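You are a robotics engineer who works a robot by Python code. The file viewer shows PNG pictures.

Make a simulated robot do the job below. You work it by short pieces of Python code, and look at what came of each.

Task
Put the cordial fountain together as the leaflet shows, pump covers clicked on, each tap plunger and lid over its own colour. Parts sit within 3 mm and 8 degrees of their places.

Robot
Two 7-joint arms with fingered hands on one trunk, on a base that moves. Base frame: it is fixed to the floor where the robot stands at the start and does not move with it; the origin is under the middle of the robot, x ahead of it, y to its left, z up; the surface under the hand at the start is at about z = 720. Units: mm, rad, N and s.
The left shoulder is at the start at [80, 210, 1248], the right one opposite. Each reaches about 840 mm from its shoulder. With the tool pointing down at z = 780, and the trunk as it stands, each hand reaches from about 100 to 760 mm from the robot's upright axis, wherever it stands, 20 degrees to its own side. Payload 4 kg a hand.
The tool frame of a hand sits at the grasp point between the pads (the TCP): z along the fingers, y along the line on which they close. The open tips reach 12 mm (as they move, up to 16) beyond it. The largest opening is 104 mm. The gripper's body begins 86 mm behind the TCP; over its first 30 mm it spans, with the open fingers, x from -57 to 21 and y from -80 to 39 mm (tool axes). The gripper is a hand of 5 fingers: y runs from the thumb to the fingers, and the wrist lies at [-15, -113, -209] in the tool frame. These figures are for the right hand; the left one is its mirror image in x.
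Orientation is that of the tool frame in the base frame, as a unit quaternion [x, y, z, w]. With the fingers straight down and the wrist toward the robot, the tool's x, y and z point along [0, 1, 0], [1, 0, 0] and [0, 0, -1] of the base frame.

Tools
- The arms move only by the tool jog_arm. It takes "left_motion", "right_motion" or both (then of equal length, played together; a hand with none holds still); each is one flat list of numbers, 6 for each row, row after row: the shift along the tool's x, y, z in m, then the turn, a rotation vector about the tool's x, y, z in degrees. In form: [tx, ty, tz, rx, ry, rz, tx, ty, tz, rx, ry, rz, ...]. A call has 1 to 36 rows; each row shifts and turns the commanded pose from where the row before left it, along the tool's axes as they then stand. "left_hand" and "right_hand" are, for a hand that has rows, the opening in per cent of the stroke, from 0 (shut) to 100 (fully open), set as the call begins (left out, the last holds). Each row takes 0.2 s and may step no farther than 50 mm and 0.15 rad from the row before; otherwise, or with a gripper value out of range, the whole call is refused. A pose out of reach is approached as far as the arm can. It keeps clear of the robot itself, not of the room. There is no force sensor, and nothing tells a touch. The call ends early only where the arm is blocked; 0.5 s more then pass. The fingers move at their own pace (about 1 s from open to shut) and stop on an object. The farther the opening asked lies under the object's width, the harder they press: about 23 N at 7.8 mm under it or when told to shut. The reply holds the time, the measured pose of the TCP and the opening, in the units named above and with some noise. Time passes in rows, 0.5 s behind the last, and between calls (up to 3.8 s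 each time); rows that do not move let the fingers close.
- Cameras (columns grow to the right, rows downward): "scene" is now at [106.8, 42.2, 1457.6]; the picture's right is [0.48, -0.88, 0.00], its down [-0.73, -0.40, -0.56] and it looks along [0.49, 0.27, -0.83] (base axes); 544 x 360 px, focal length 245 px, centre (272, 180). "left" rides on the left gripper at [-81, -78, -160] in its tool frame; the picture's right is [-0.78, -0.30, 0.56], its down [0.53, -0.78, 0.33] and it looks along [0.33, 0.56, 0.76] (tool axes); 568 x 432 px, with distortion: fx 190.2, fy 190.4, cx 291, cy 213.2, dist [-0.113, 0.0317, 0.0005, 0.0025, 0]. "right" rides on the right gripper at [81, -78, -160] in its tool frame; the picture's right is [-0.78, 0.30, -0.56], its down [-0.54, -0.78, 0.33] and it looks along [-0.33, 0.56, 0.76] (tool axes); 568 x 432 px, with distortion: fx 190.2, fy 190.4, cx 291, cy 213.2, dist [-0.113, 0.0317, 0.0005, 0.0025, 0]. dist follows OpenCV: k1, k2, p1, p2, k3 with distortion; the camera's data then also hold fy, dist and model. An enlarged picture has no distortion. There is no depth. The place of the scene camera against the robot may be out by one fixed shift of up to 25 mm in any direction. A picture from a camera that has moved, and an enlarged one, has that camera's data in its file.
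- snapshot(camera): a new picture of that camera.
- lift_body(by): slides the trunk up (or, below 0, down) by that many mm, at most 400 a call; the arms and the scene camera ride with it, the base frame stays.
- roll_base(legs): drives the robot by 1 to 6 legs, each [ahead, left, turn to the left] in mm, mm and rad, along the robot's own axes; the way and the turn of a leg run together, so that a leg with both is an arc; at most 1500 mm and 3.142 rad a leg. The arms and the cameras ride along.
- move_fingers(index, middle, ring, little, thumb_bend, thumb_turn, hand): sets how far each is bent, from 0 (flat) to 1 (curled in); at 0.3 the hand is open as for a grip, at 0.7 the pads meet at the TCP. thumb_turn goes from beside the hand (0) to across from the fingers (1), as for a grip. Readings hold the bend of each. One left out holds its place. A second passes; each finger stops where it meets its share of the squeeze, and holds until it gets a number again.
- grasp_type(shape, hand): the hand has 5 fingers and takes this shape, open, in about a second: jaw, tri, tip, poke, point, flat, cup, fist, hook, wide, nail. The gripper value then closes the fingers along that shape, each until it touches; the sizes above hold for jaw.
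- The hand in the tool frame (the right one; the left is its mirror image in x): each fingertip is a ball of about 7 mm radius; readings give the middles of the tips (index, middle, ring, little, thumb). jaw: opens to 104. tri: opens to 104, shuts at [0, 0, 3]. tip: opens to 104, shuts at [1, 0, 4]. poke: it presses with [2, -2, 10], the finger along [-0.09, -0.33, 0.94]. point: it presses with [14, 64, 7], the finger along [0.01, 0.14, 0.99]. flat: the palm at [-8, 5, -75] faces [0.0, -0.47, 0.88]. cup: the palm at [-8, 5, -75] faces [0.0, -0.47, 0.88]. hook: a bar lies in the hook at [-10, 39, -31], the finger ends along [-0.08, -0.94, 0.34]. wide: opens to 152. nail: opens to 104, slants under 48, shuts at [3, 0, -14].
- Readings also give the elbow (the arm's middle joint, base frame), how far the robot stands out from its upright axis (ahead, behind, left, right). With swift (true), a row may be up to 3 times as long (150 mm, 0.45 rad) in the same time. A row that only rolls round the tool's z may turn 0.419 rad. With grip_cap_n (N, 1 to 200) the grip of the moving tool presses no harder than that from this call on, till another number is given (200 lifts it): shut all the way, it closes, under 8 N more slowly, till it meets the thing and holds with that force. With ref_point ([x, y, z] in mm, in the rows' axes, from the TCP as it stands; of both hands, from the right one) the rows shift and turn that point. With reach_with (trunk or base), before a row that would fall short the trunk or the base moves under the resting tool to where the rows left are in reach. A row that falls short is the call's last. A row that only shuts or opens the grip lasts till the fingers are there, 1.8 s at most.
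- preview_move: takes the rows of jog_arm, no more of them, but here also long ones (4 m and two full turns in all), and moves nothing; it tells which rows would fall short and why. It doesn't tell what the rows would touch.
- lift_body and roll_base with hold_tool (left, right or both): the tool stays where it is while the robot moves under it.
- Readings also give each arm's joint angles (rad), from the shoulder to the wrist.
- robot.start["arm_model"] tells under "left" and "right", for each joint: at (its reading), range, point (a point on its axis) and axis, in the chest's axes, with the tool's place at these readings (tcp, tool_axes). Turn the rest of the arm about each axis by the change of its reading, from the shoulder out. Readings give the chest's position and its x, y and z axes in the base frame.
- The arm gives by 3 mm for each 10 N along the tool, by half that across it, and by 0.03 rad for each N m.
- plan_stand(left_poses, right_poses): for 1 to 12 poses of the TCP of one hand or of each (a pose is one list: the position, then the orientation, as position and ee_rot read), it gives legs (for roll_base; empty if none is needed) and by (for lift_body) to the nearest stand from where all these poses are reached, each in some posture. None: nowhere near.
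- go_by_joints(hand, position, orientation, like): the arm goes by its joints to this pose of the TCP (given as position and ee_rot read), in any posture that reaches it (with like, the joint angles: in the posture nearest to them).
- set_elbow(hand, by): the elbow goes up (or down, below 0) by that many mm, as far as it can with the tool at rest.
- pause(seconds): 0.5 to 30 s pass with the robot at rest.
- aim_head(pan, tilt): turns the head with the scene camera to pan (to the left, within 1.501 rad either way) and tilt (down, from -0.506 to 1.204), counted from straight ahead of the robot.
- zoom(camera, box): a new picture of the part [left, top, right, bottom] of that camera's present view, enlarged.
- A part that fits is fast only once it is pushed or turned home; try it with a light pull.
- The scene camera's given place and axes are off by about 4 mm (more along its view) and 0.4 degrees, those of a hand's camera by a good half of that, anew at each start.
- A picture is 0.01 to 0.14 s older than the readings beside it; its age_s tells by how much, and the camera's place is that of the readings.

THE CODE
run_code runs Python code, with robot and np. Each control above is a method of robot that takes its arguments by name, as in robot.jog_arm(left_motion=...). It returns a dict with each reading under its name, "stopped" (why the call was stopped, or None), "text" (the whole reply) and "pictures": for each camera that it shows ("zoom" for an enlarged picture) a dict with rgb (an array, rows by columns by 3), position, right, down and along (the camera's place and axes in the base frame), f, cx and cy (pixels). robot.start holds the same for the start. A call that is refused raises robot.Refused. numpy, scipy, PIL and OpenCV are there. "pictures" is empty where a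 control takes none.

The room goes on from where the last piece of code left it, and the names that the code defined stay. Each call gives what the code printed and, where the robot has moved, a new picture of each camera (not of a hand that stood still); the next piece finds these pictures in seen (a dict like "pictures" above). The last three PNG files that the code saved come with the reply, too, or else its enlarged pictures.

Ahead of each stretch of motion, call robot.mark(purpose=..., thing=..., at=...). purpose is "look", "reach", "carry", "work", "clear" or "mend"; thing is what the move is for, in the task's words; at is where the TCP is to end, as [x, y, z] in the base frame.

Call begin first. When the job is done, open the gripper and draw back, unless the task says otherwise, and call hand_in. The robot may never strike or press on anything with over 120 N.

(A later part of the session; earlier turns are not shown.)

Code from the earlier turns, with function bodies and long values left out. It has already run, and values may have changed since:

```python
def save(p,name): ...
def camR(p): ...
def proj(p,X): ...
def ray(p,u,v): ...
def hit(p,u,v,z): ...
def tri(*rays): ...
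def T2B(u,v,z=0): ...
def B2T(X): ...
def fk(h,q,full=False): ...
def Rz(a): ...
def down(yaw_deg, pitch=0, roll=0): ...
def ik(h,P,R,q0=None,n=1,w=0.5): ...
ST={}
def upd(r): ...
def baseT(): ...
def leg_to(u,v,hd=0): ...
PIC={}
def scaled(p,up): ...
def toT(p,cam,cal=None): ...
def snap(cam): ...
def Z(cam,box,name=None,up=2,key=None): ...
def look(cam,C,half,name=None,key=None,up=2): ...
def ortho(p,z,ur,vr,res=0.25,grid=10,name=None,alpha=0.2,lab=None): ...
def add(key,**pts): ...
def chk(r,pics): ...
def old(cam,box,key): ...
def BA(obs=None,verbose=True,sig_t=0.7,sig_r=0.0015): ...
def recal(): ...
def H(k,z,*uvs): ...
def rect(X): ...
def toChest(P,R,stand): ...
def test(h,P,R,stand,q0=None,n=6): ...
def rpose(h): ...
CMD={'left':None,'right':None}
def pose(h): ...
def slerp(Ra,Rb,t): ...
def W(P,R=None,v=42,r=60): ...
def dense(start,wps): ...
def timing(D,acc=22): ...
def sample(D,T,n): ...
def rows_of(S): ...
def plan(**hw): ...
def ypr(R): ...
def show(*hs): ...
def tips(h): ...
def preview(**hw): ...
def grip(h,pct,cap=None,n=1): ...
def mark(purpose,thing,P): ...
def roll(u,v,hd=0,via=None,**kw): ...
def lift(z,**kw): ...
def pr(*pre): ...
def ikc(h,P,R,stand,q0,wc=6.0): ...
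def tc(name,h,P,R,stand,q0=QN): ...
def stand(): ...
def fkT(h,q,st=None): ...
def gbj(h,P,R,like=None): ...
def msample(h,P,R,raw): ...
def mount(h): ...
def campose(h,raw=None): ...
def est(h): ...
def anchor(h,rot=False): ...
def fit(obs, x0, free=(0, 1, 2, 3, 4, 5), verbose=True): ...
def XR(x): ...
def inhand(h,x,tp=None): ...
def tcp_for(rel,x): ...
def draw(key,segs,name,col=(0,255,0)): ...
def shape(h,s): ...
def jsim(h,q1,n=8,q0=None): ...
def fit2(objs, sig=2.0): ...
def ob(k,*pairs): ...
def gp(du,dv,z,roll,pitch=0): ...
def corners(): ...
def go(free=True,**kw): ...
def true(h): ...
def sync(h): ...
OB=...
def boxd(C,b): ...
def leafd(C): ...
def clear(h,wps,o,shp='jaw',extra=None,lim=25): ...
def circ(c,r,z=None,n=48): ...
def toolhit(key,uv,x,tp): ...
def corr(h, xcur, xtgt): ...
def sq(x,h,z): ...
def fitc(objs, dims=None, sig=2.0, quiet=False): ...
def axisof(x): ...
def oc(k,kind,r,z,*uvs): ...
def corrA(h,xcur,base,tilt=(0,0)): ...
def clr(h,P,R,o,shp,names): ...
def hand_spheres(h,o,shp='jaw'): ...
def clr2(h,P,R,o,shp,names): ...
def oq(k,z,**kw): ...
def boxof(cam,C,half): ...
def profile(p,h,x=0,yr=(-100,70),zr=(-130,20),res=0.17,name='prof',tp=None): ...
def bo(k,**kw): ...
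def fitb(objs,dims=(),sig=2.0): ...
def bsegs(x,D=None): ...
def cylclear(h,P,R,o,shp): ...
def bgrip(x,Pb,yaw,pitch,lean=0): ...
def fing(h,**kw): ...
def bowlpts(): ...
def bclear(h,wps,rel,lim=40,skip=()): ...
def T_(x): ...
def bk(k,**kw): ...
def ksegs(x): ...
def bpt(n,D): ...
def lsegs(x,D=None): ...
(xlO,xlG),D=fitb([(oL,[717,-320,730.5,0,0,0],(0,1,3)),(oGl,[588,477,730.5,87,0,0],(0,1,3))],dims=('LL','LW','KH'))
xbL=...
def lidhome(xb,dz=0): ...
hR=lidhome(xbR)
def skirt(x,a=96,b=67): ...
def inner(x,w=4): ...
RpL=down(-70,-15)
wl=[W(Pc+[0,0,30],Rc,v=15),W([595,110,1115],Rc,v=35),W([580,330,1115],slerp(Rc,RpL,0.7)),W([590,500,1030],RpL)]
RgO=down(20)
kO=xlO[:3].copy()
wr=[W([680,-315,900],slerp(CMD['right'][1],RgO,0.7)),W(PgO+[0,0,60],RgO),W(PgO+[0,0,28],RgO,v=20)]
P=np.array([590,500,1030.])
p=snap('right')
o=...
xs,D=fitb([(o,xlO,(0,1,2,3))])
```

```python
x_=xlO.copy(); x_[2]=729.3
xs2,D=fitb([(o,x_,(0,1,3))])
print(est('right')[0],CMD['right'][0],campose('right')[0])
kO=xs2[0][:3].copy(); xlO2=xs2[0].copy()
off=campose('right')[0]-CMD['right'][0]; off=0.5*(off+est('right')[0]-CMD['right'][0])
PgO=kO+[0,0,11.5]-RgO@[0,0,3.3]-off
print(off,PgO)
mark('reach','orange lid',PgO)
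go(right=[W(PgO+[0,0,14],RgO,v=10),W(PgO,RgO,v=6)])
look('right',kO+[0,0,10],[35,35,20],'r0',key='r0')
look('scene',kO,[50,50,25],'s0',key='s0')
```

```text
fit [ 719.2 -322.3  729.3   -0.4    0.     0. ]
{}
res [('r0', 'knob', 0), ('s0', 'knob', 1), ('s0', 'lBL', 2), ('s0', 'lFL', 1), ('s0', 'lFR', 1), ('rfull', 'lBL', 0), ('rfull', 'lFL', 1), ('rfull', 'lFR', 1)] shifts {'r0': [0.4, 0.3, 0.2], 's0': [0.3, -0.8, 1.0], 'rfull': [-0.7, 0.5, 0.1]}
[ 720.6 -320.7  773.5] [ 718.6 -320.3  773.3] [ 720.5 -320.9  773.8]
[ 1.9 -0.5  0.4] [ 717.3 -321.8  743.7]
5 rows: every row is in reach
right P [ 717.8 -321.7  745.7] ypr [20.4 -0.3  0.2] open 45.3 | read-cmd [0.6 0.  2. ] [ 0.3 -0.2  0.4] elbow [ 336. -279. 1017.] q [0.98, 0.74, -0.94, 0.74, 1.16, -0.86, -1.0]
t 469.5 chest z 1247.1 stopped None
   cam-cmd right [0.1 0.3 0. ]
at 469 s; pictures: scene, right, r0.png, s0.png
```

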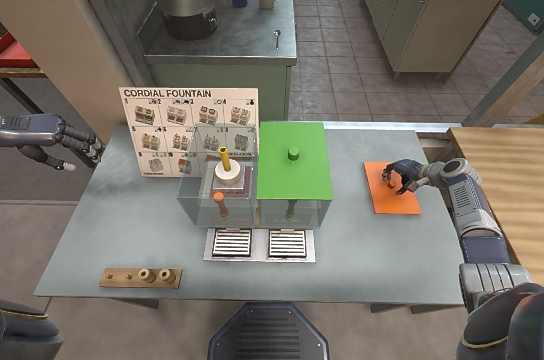

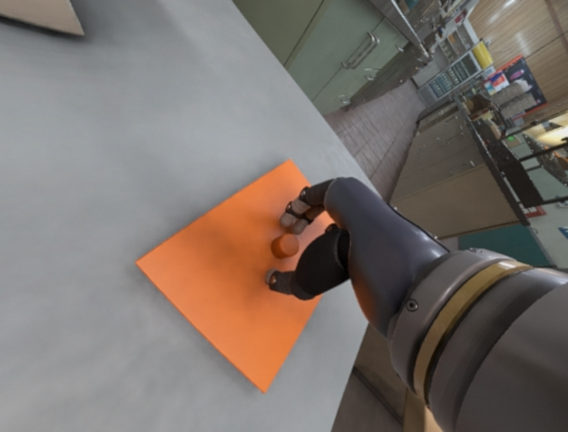

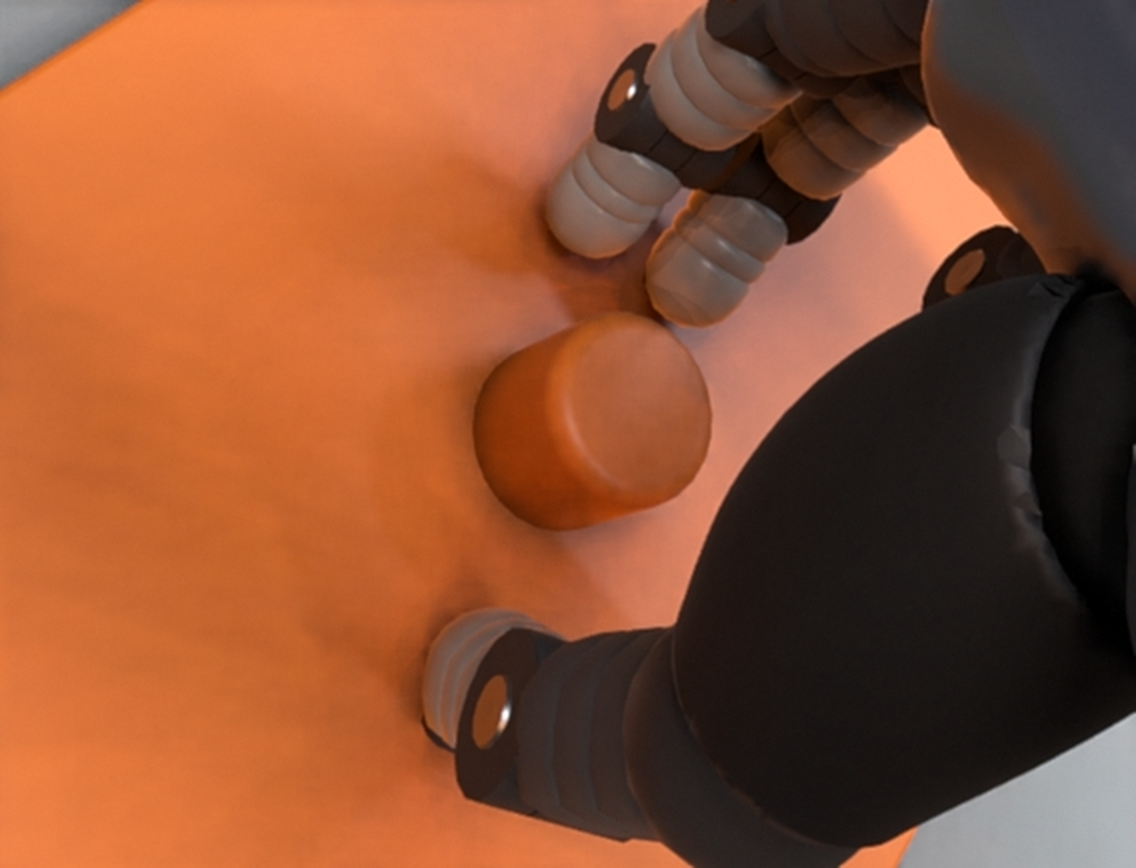

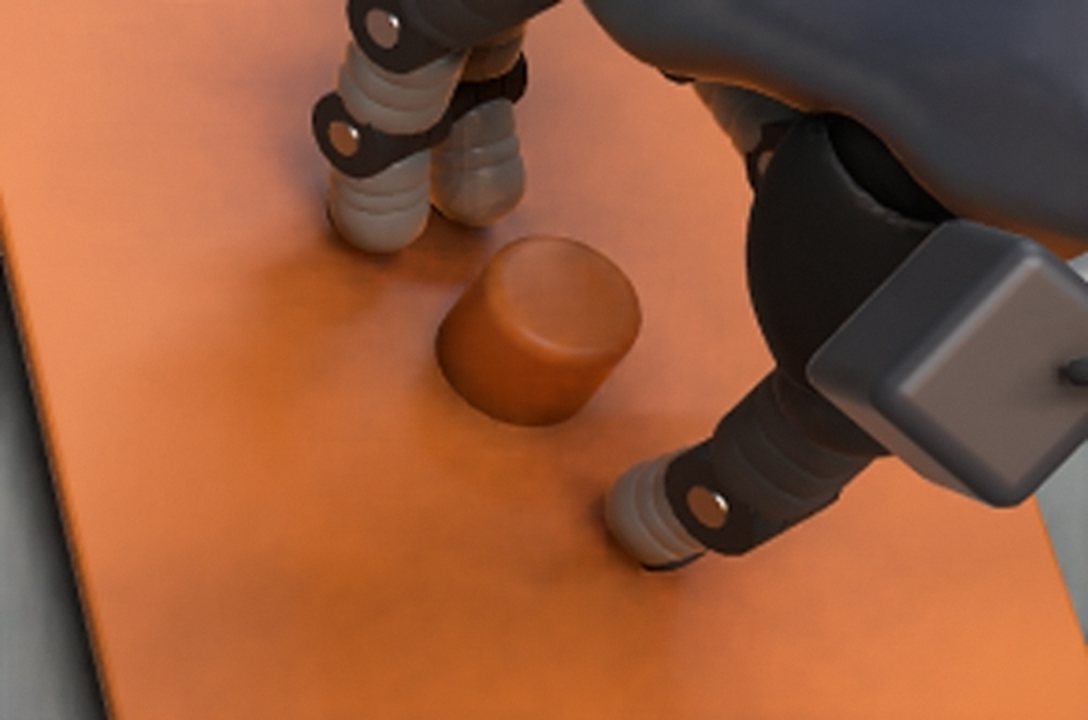

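```python
grip('right',0,cap=14,n=4)
print(ST['right_opening'])
if 10<ST['right_opening']<26:
    mark('carry','orange lid',PgO+[0,0,45])
    go(right=[W(PgO+[0,0,10],RgO,v=5),W(PgO+[0,0,45],RgO,v=15)])
    look('right',kO+[0,0,45],[110,80,15],'r0',key='r0')
    look('scene',kO+[0,0,45],[110,80,25],'s0',key='s0')
```

```text
right P [ 717.8 -321.7  746.1] ypr [20.4 -0.2  0.1] open 17.9 | read-cmd [0.6 0.  2.4] [ 0.2 -0.2  0.4] elbow [ 337. -278. 1016.] q [0.98, 0.74, -0.94, 0.74, 1.16, -0.86, -1.0]
t 470.8 chest z 1247.1 stopped None
[[9.9, 15.3, 4.2], [-9.1, 18.7, 3.7], [-25.0, -6.7, -55.2], [-36.6, -7.6, -61.6], [-0.1, -17.2, 3.3]]
17.9
5 rows: every row is in reach
right P [ 718.2 -321.8  788.1] ypr [20.4 -0.2  0.1] open 15.2 | read-cmd [ 0.9  0.  -0.6] [ 0.2 -0.2  0.4] elbow [ 328. -294. 1019.] q [1.05, 0.77, -0.98, 0.91, 1.11, -0.96, -0.86]
t 472.3 chest z 1245.6 stopped None
   cam-cmd right [ 0.4 -1.4 -0.3]
at 472 s; pictures: scene, right, r0.png, s0.png
```

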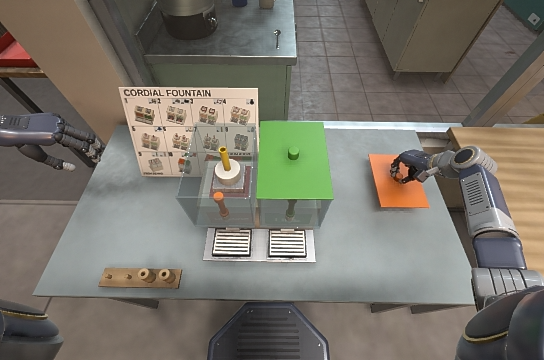

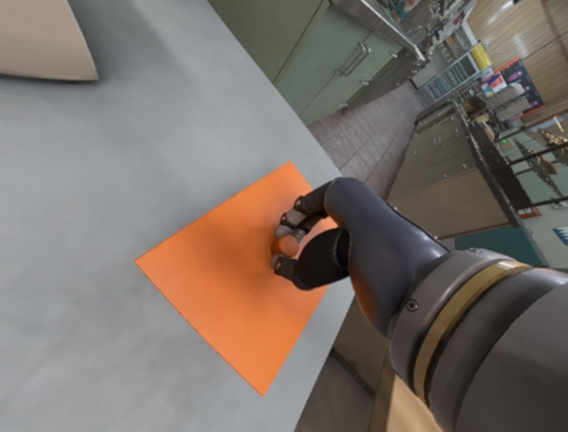

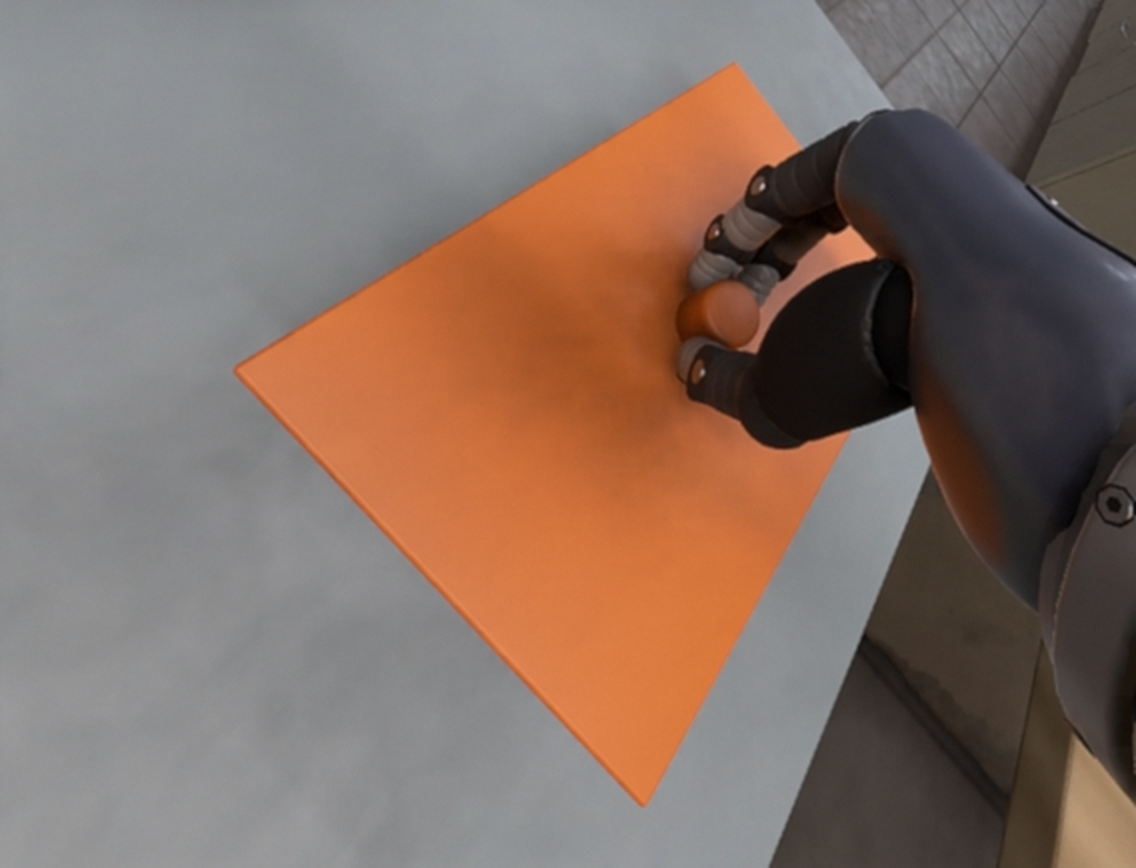

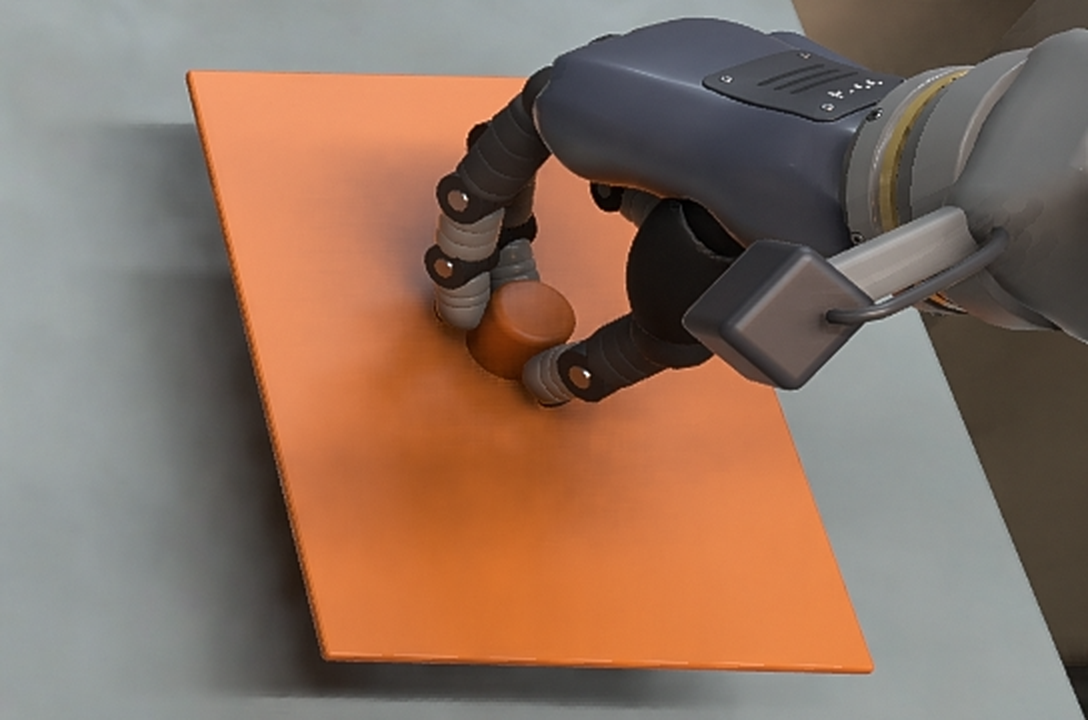

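```python
o=bo('r0',lBL=(736,64),lFL=(236,370),lFR=(645,806),knob=(733,314))+bo('s0',lBL=(189,72),lFL=(325,655),lFR=(872,668),knob=(536,311))
x_=xlO2.copy(); x_[2]+=45
xs,D=fitb([(o,x_,range(6))])
rel_o=inhand('right',xs[0]); print(rel_o[0])
hL=lidhome(xbL); print(hL)
t=hL.copy(); t[2]+=17; t[0]+=0.8
Ph,Rh=tcp_for(rel_o,t); print(Ph,ypr(Rh))
Pc,Rc=CMD['right']
wr=[W([700,-300,900],slerp(Rc,Rh,0.2),v=35),W([640,-230,1070],slerp(Rc,Rh,0.5),v=35),W([610,-120,1125],Rh,v=35),W([Ph[0],120,1125],Rh,v=35),W(Ph+[0,-5,40],Rh,v=25),W(Ph+[0,0,18],Rh,v=12),W(Ph,Rh,v=8)]
ex=[(rel_o[0]+rel_o[1]@np.array([a,b,-6.]),6) for a in np.linspace(-100,100,7) for b in np.linspace(-70,70,5)]
OB['lidG']=((495,-29,1030),(705,121,1040)); OB['knobG']=((587,33,1030),(613,59,1060))
clear('right',wr,16,'tri',extra=ex,lim=40)
print(preview(right=wr))
```

```text
fit [ 718.8 -324.6  772.5   -1.5    0.7   -1. ]
{}
res [('r0', 'lBL', 0), ('r0', 'lFL', 1), ('r0', 'lFR', 2), ('r0', 'knob', 2), ('s0', 'lBL', 0), ('s0', 'lFL', 1), ('s0', 'lFR', 1), ('s0', 'knob', 2)] shifts {'r0': [0.4, 0.4, -0.6], 's0': [-0.4, -0.4, 0.6]}
[-2.3  0.1 15.8]
[ 600.5  204.9 1039.2   -0.3    0.     0. ]
[ 600.1  206.7 1072. ] [21.5 -1.1  0.7]
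  near tuL 23 at [600.0, 207.0, 1072.0] part [-15.0, 31.0, 22.0]
  near bowlR 15 at [600.0, 207.0, 1072.0] part [-104.0, 67.0, 22.0]
  near bowlL 7 at [600.0, 207.0, 1072.0] part [-30.0, -119.0, 19.0]
  near lidG 11 at [600.0, 207.0, 1072.0] part [-104.0, 67.0, 22.0]
  near knobG 34 at [600.0, 133.0, 1122.0] part [-67.0, -26.0, 20.0]
28 rows: every row is in reach
True
at 472 s; pictures: scene
```

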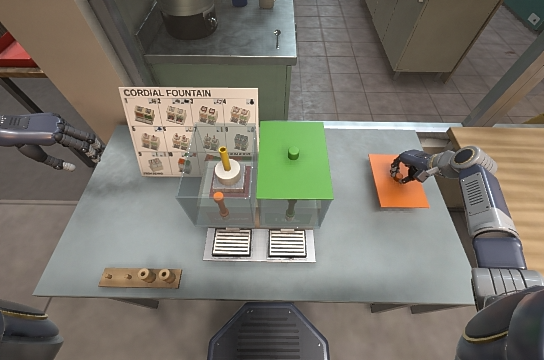

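```python
q=np.array(ST['right_joint angles'])
for w in wr:
    e,q,m,el=ikc('right',w['P'],w['R'],stand(),q)
    P,R,pts=fkT('right',q)
    seg=np.array([pts[3]*(1-s)+pts[5]*s for s in np.linspace(0,1,12)])
    print(w['P'].round(),'err %.1f m %.2f'%(e,m),'elb',pts[3].round(),'wrist',pts[5].round(),'dist',min(boxd(seg,OB[n]).min() for n in('bowlR','lidG','knobG','bowlL')).round())
```

```text
[ 700. -300.  900.] err 0.0 m 0.73 elb [ 317. -297. 1020.] wrist [ 598. -354. 1109.] dist 299.0
[ 640. -230. 1070.] err 0.0 m 0.53 elb [ 289. -393. 1148.] wrist [ 538. -286. 1278.] dist 350.0
[ 610. -120. 1125.] err 0.0 m 0.56 elb [ 336. -395. 1212.] wrist [ 507. -180. 1332.] dist 328.0
[ 600.  120. 1125.] err 0.1 m 0.49 elb [ 515. -233. 1268.] wrist [ 497.   60. 1332.] dist 266.0
[ 600.  202. 1112.] err 0.1 m 0.48 elb [ 538. -151. 1264.] wrist [ 497.  142. 1319.] dist 242.0
[ 600.  207. 1090.] err 0.1 m 0.51 elb [ 539. -147. 1252.] wrist [ 497.  147. 1297.] dist 227.0
[ 600.  207. 1072.] err 0.1 m 0.53 elb [ 539. -148. 1241.] wrist [ 497.  147. 1279.] dist 215.0
at 472 s; pictures: none, as the robot has not moved
```

```python
mark('carry','orange lid',Ph)
go(right=wr)
look('left',hL[:3]+[0,30,0],[105,50,30],'l0',key='l0')
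look('scene',hL[:3]+[0,0,5],[108,85,20],'s0',key='s0')
look('right',hL[:3]+[0,0,5],[108,85,15],'r0',key='r0')
```

```text
28 rows: every row is in reach
right P [ 599.5  205.1 1072. ] ypr [21.5 -1.1  0.8] open 15.8 | read-cmd [-0.6 -1.6  0. ] [0.1 0.  0.1] elbow [ 530. -133. 1166.] q [0.02, 1.32, -1.23, 1.72, 0.73, -1.66, 1.1]
t 479.1 chest z 1248.4 stopped None
   cam-cmd right [ 0.9 -2.  -0.4]
at 479 s; pictures: scene, right, l0.png, s0.png, r0.png
```

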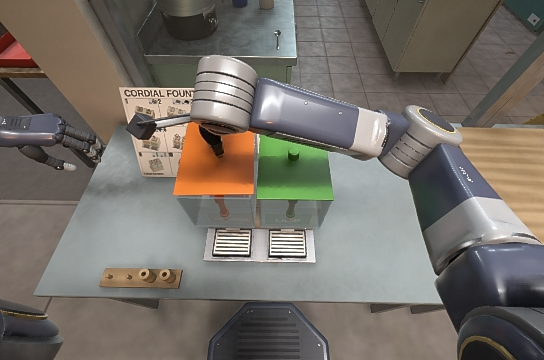

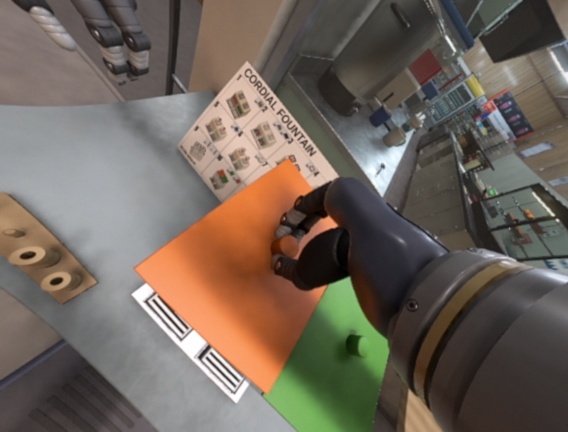

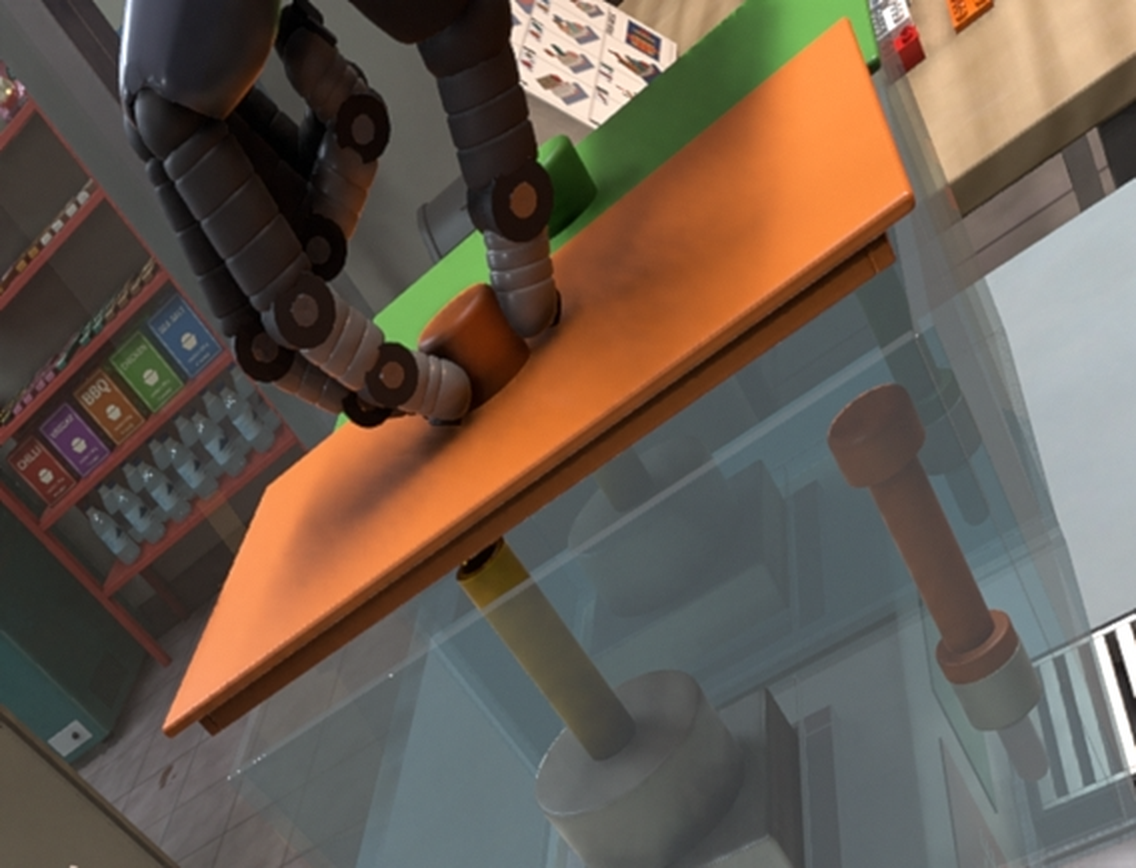

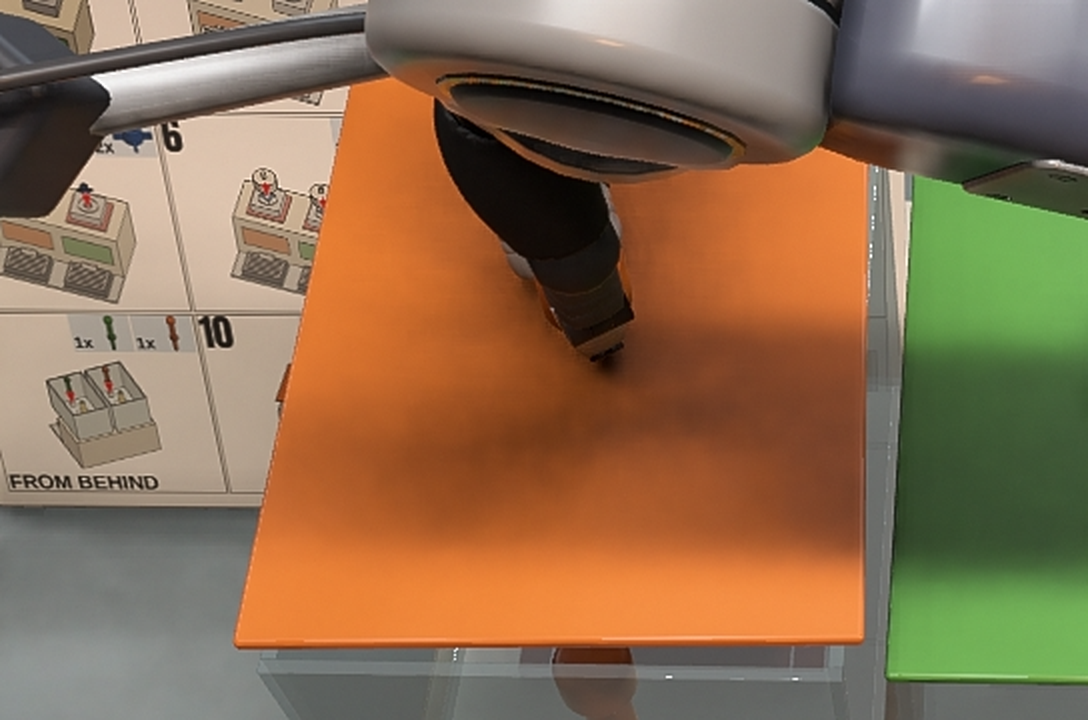

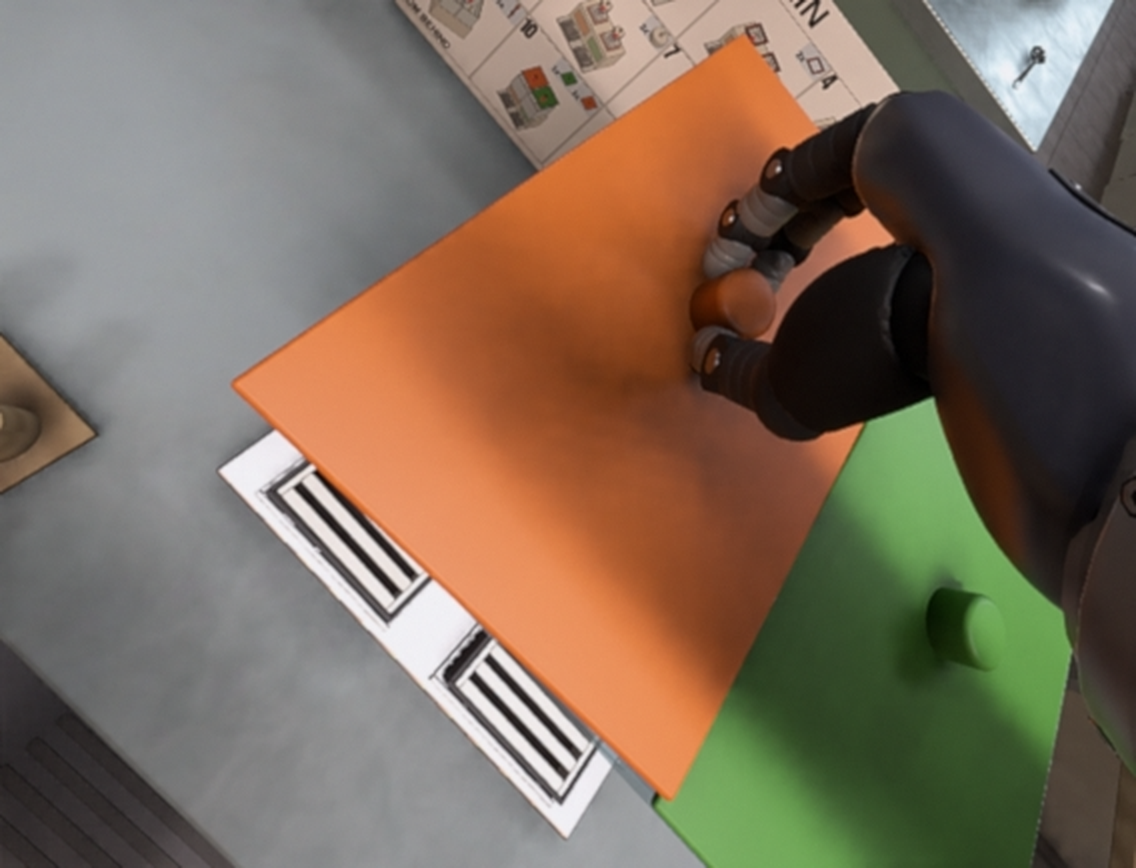

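```python
look('left',hL[:3]+[-98,70,4],15,'zlf',key='zlf')
look('left',hL[:3]+[98,70,4],15,'zlb',key='zlb')
look('scene',hL[:3]+[-100,0,0],[15,90,25],'s1',key='s1')
```

```text
at 479 s; pictures: zlf.png, zlb.png, s1.png
```

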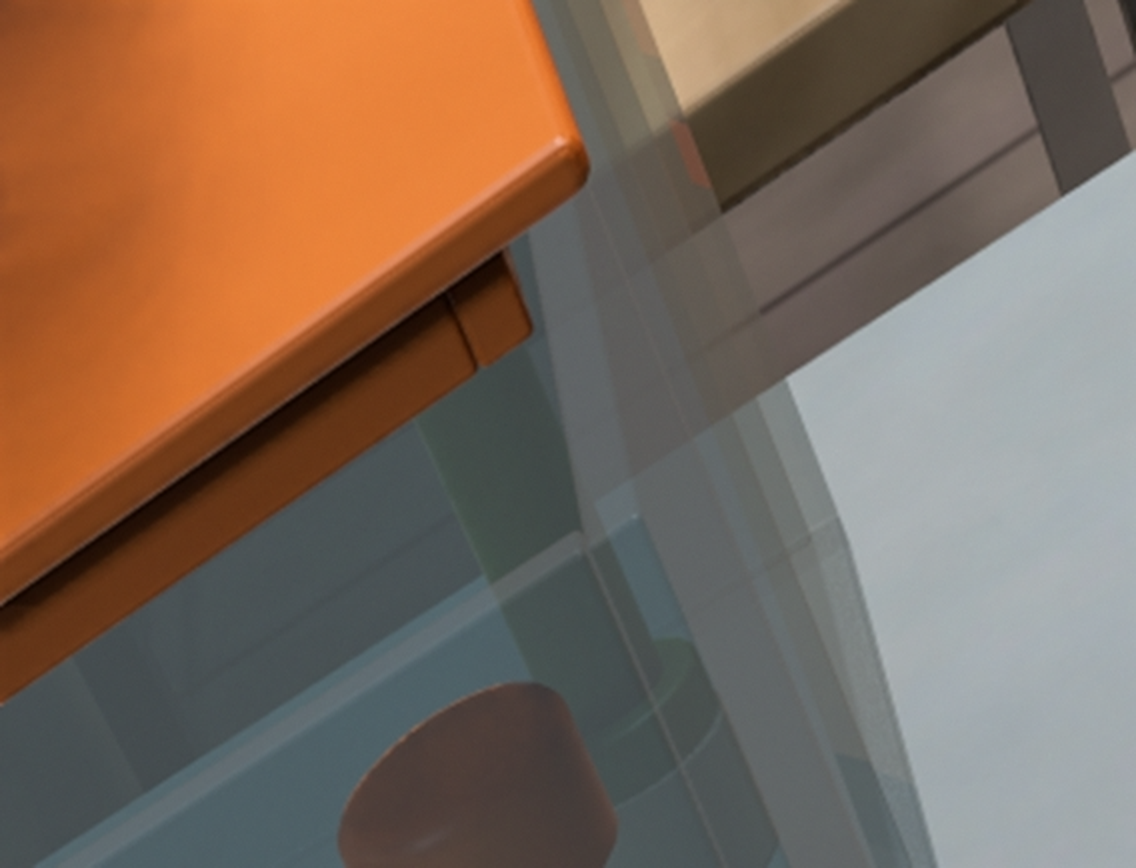

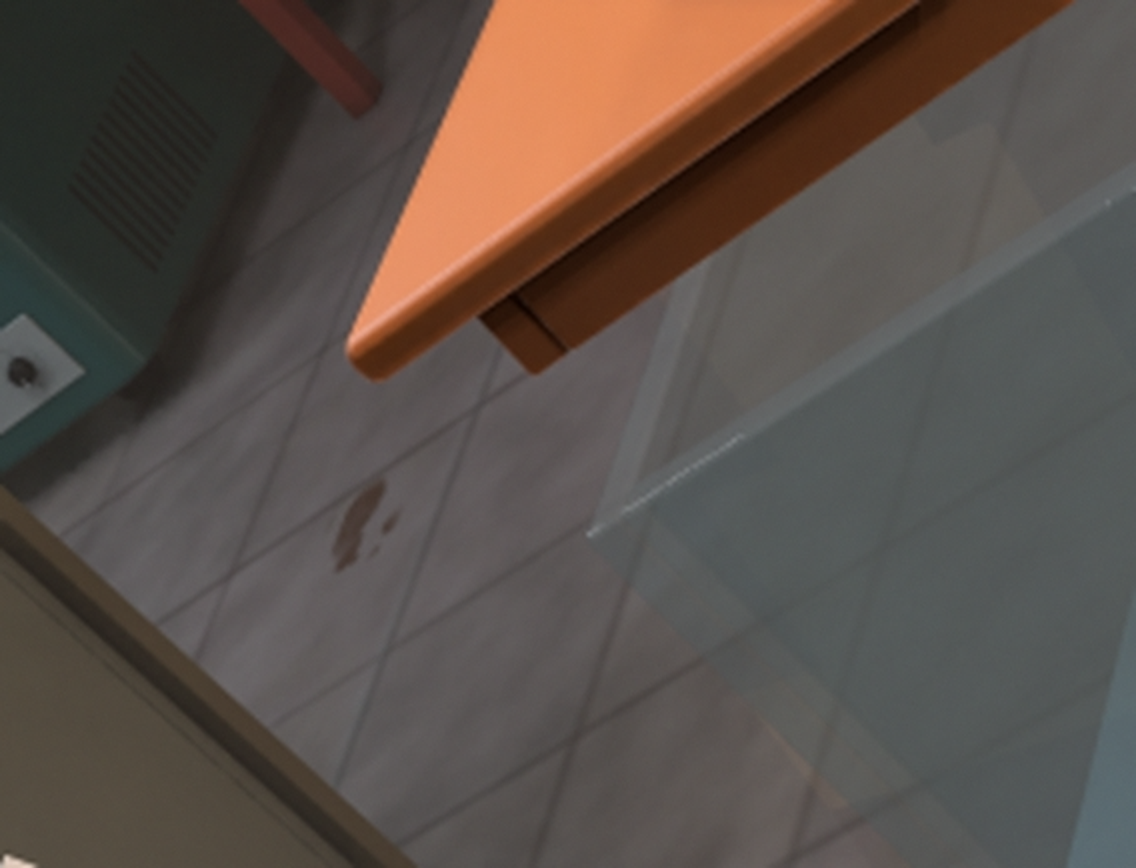

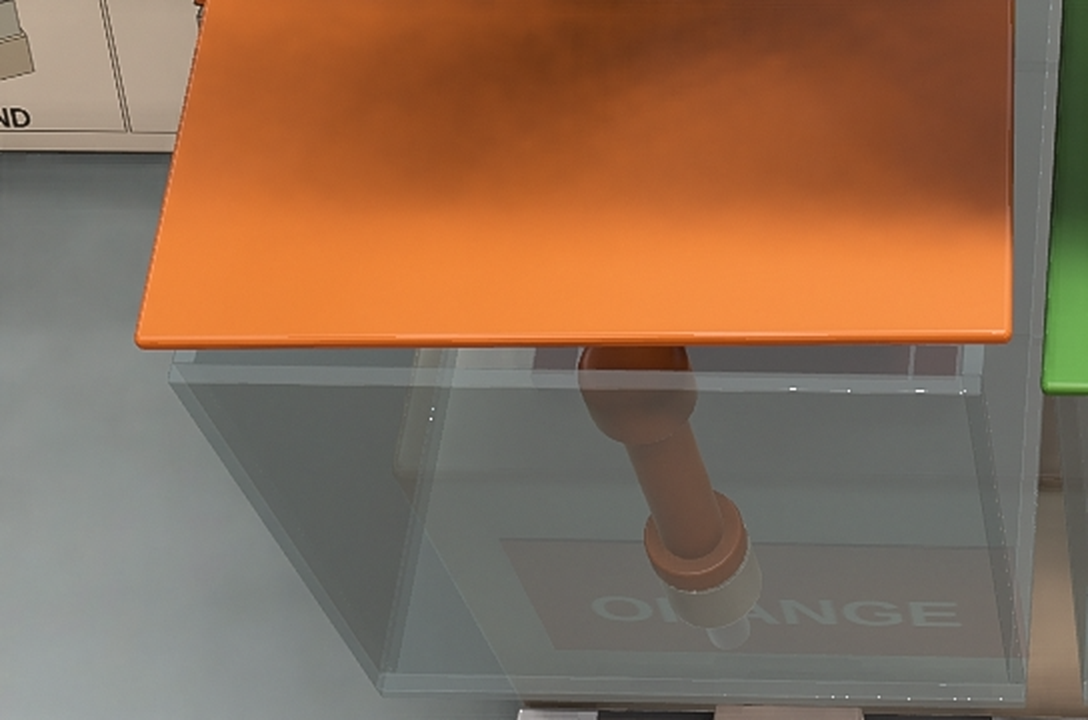

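```python
ob_l=bo('l0',lFR=(845,18),lFL=(912,192),lBL=(164,727),lBR=(266,486))+bo('s0',lFL=(235,641),lFR=(863,637))+bo('s1',lFL=(136,338),lFR=(1011,331))+bo('r0',lBL=(746,34),lFL=(233,383),lFR=(671,800))+bo('zlf',lFL=(576,138))+bo('zlb',lBL=(346,348))
ob_b=bo('zlf',tFL=(639,513))+bo('zlb',tBL=(586,536))+bo('s1',tFL=(168,381),tFR=(981,395),bFL=(383,695),bFR=(1025,703))+bo('s0',tFL=(258,672),tFR=(842,681))+bo('l0',tBL=(229,777))
x0=hL.copy(); x0[2]+=17
xs,D=fitb([(ob_l,x0,range(6)),(ob_b,xbL,(0,1,2,3))],sig=2.0)
print(lidhome(xs[1]), xs[0]-lidhome(xs[1]))
for k in('zlf','zlb','s1'):
    draw(k,lsegs(xs[0])+bsegs(xs[1])+skirt(xs[0],97.3,67.5)+inner(xs[1]),'d_'+k)
```

```text
fit [ 601.2  203.5 1058.1    2.3   -0.5    1.9]
fit [633.  203.3 888.3  -0.3   0.    0. ]
{}
res [('l0', 'lFR', 3), ('l0', 'lFL', 3), ('l0', 'lBL', 2), ('l0', 'lBR', 2), ('s0', 'lFL', 2), ('s0', 'lFR', 1), ('s1', 'lFL', 3), ('s1', 'lFR', 2), ('r0', 'lBL', 2), ('r0', 'lFL', 0), ('r0', 'lFR', 1), ('zlf', 'lFL', 1), ('zlb', 'lBL', 3), ('zlf', 'tFL', 1), ('zlb', 'tBL', 3), ('s1', 'tFL', 2), ('s1', 'tFR', 3), ('s1', 'bFL', 2), ('s1', 'bFR', 1), ('s0', 'tFL', 1), ('s0', 'tFR', 2), ('l0', 'tBL', 2)] shifts {'l0': [-0.4, 1.5, 0.2], 's0': [0.9, -1.4, -0.0], 's1': [1.1, -1.4, -0.4], 'r0': [-0.7, 0.1, 0.5], 'zlf': [-0.2, 0.3, -0.0], 'zlb': [-0.7, 0.8, -0.3]}
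[ 600.6  203.5 1039.6   -0.3    0.     0. ] [ 0.6 -0.  18.6  2.6 -0.5  1.9]
at 479 s; pictures: d_zlf.png, d_zlb.png, d_s1.png
```

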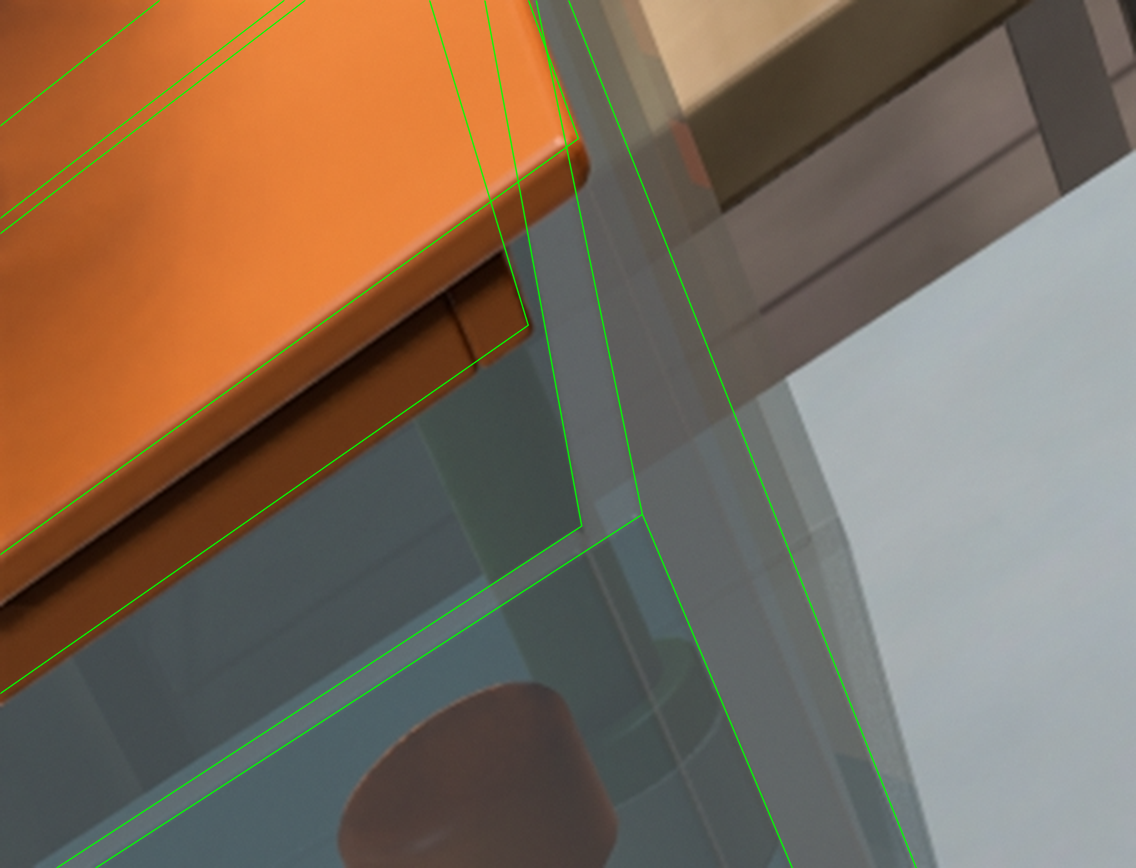

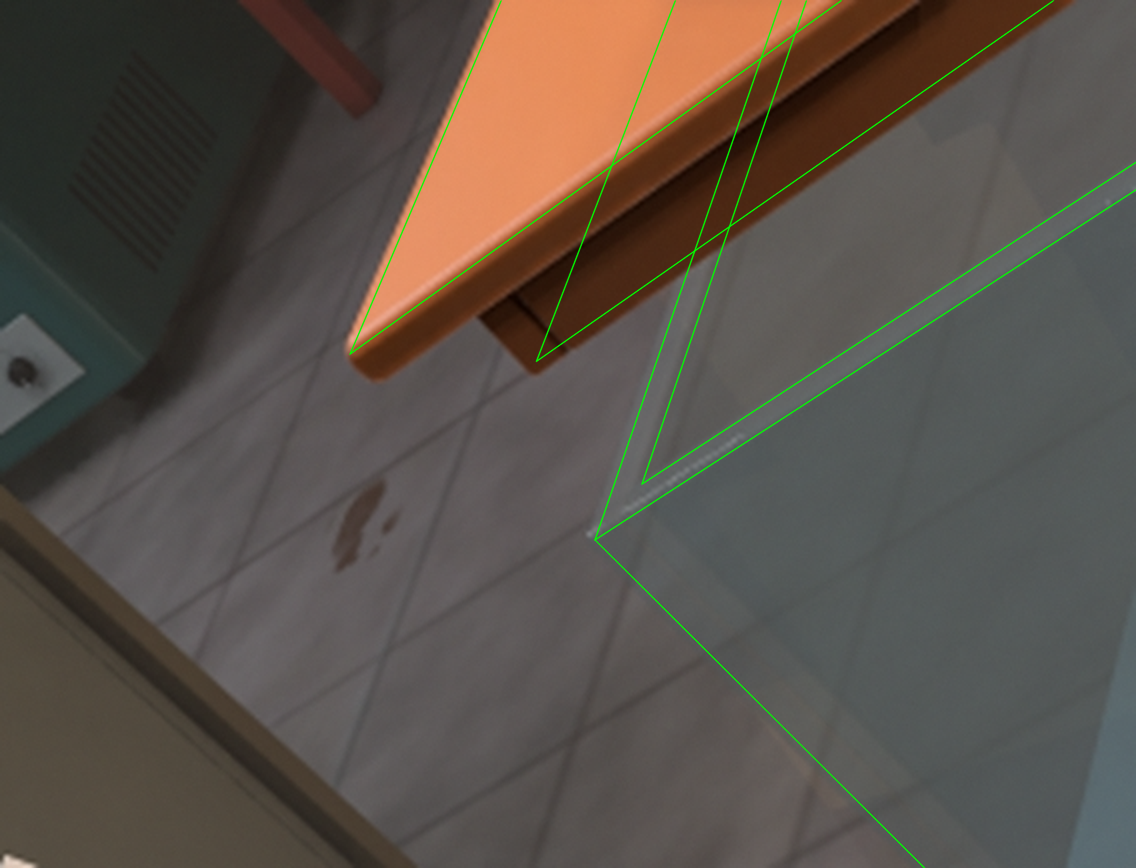

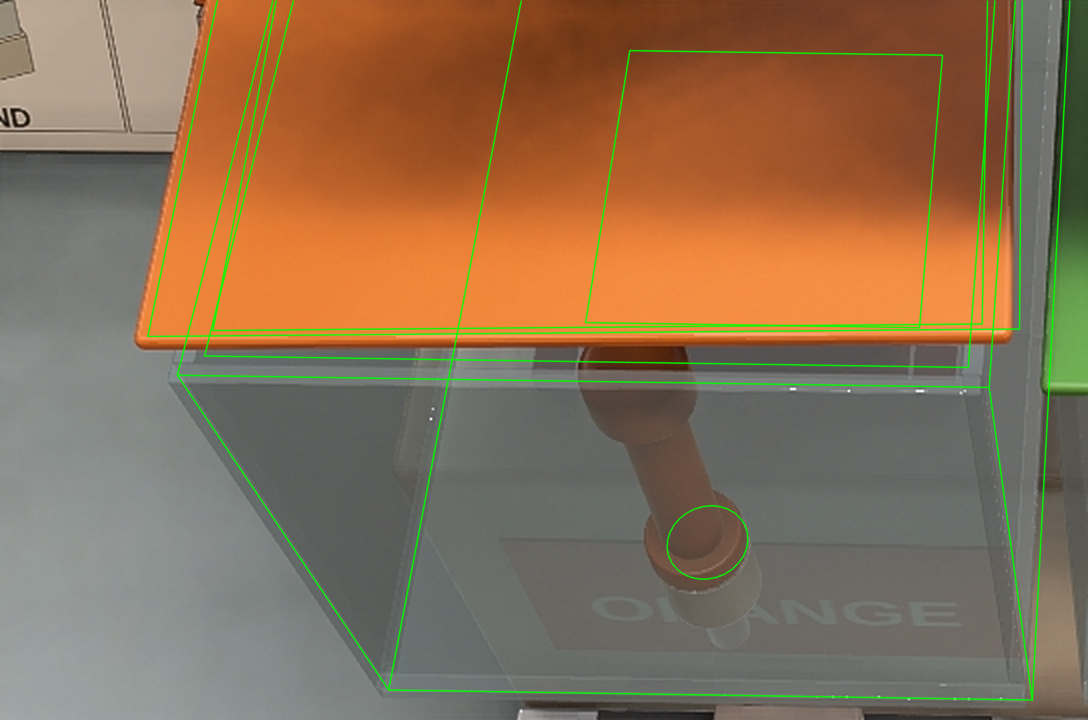

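```python
xl=xs[0].copy(); xbL2=xs[1].copy(); hL2=lidhome(xbL2)
t1=hL2.copy(); t1[2]+=11; t1[0]+=0.3
P1,R1=corr('right',xl,t1); print(P1,ypr(R1))
mark('carry','orange lid',P1-[0,0,11])
go(right=[W(P1,R1,v=3,r=1.2)])
look('left',hL[:3]+[-98,70,4],15,'zlf',key='zlf')
look('left',hL[:3]+[98,70,4],15,'zlb',key='zlb')
look('scene',hL[:3]+[-100,0,0],[15,90,25],'s1',key='s1')
```

```text
[ 600.   207.2 1064.4] [18.8  0.  -0.9]
right P [ 598.2  206.8 1063.8] ypr [19.   0.  -0.8] open 15.8 | read-cmd [-1.8 -0.4 -0.6] [0.2 0.1 0.2] elbow [ 527. -124. 1166.] q [-0.02, 1.32, -1.24, 1.69, 0.72, -1.7, 1.14]
t 480.0 chest z 1248.4 stopped None
   cam-cmd right [-1.2 -0.4 -0.7]
at 480 s; pictures: scene, right, zlf.png, zlb.png, s1.png
```

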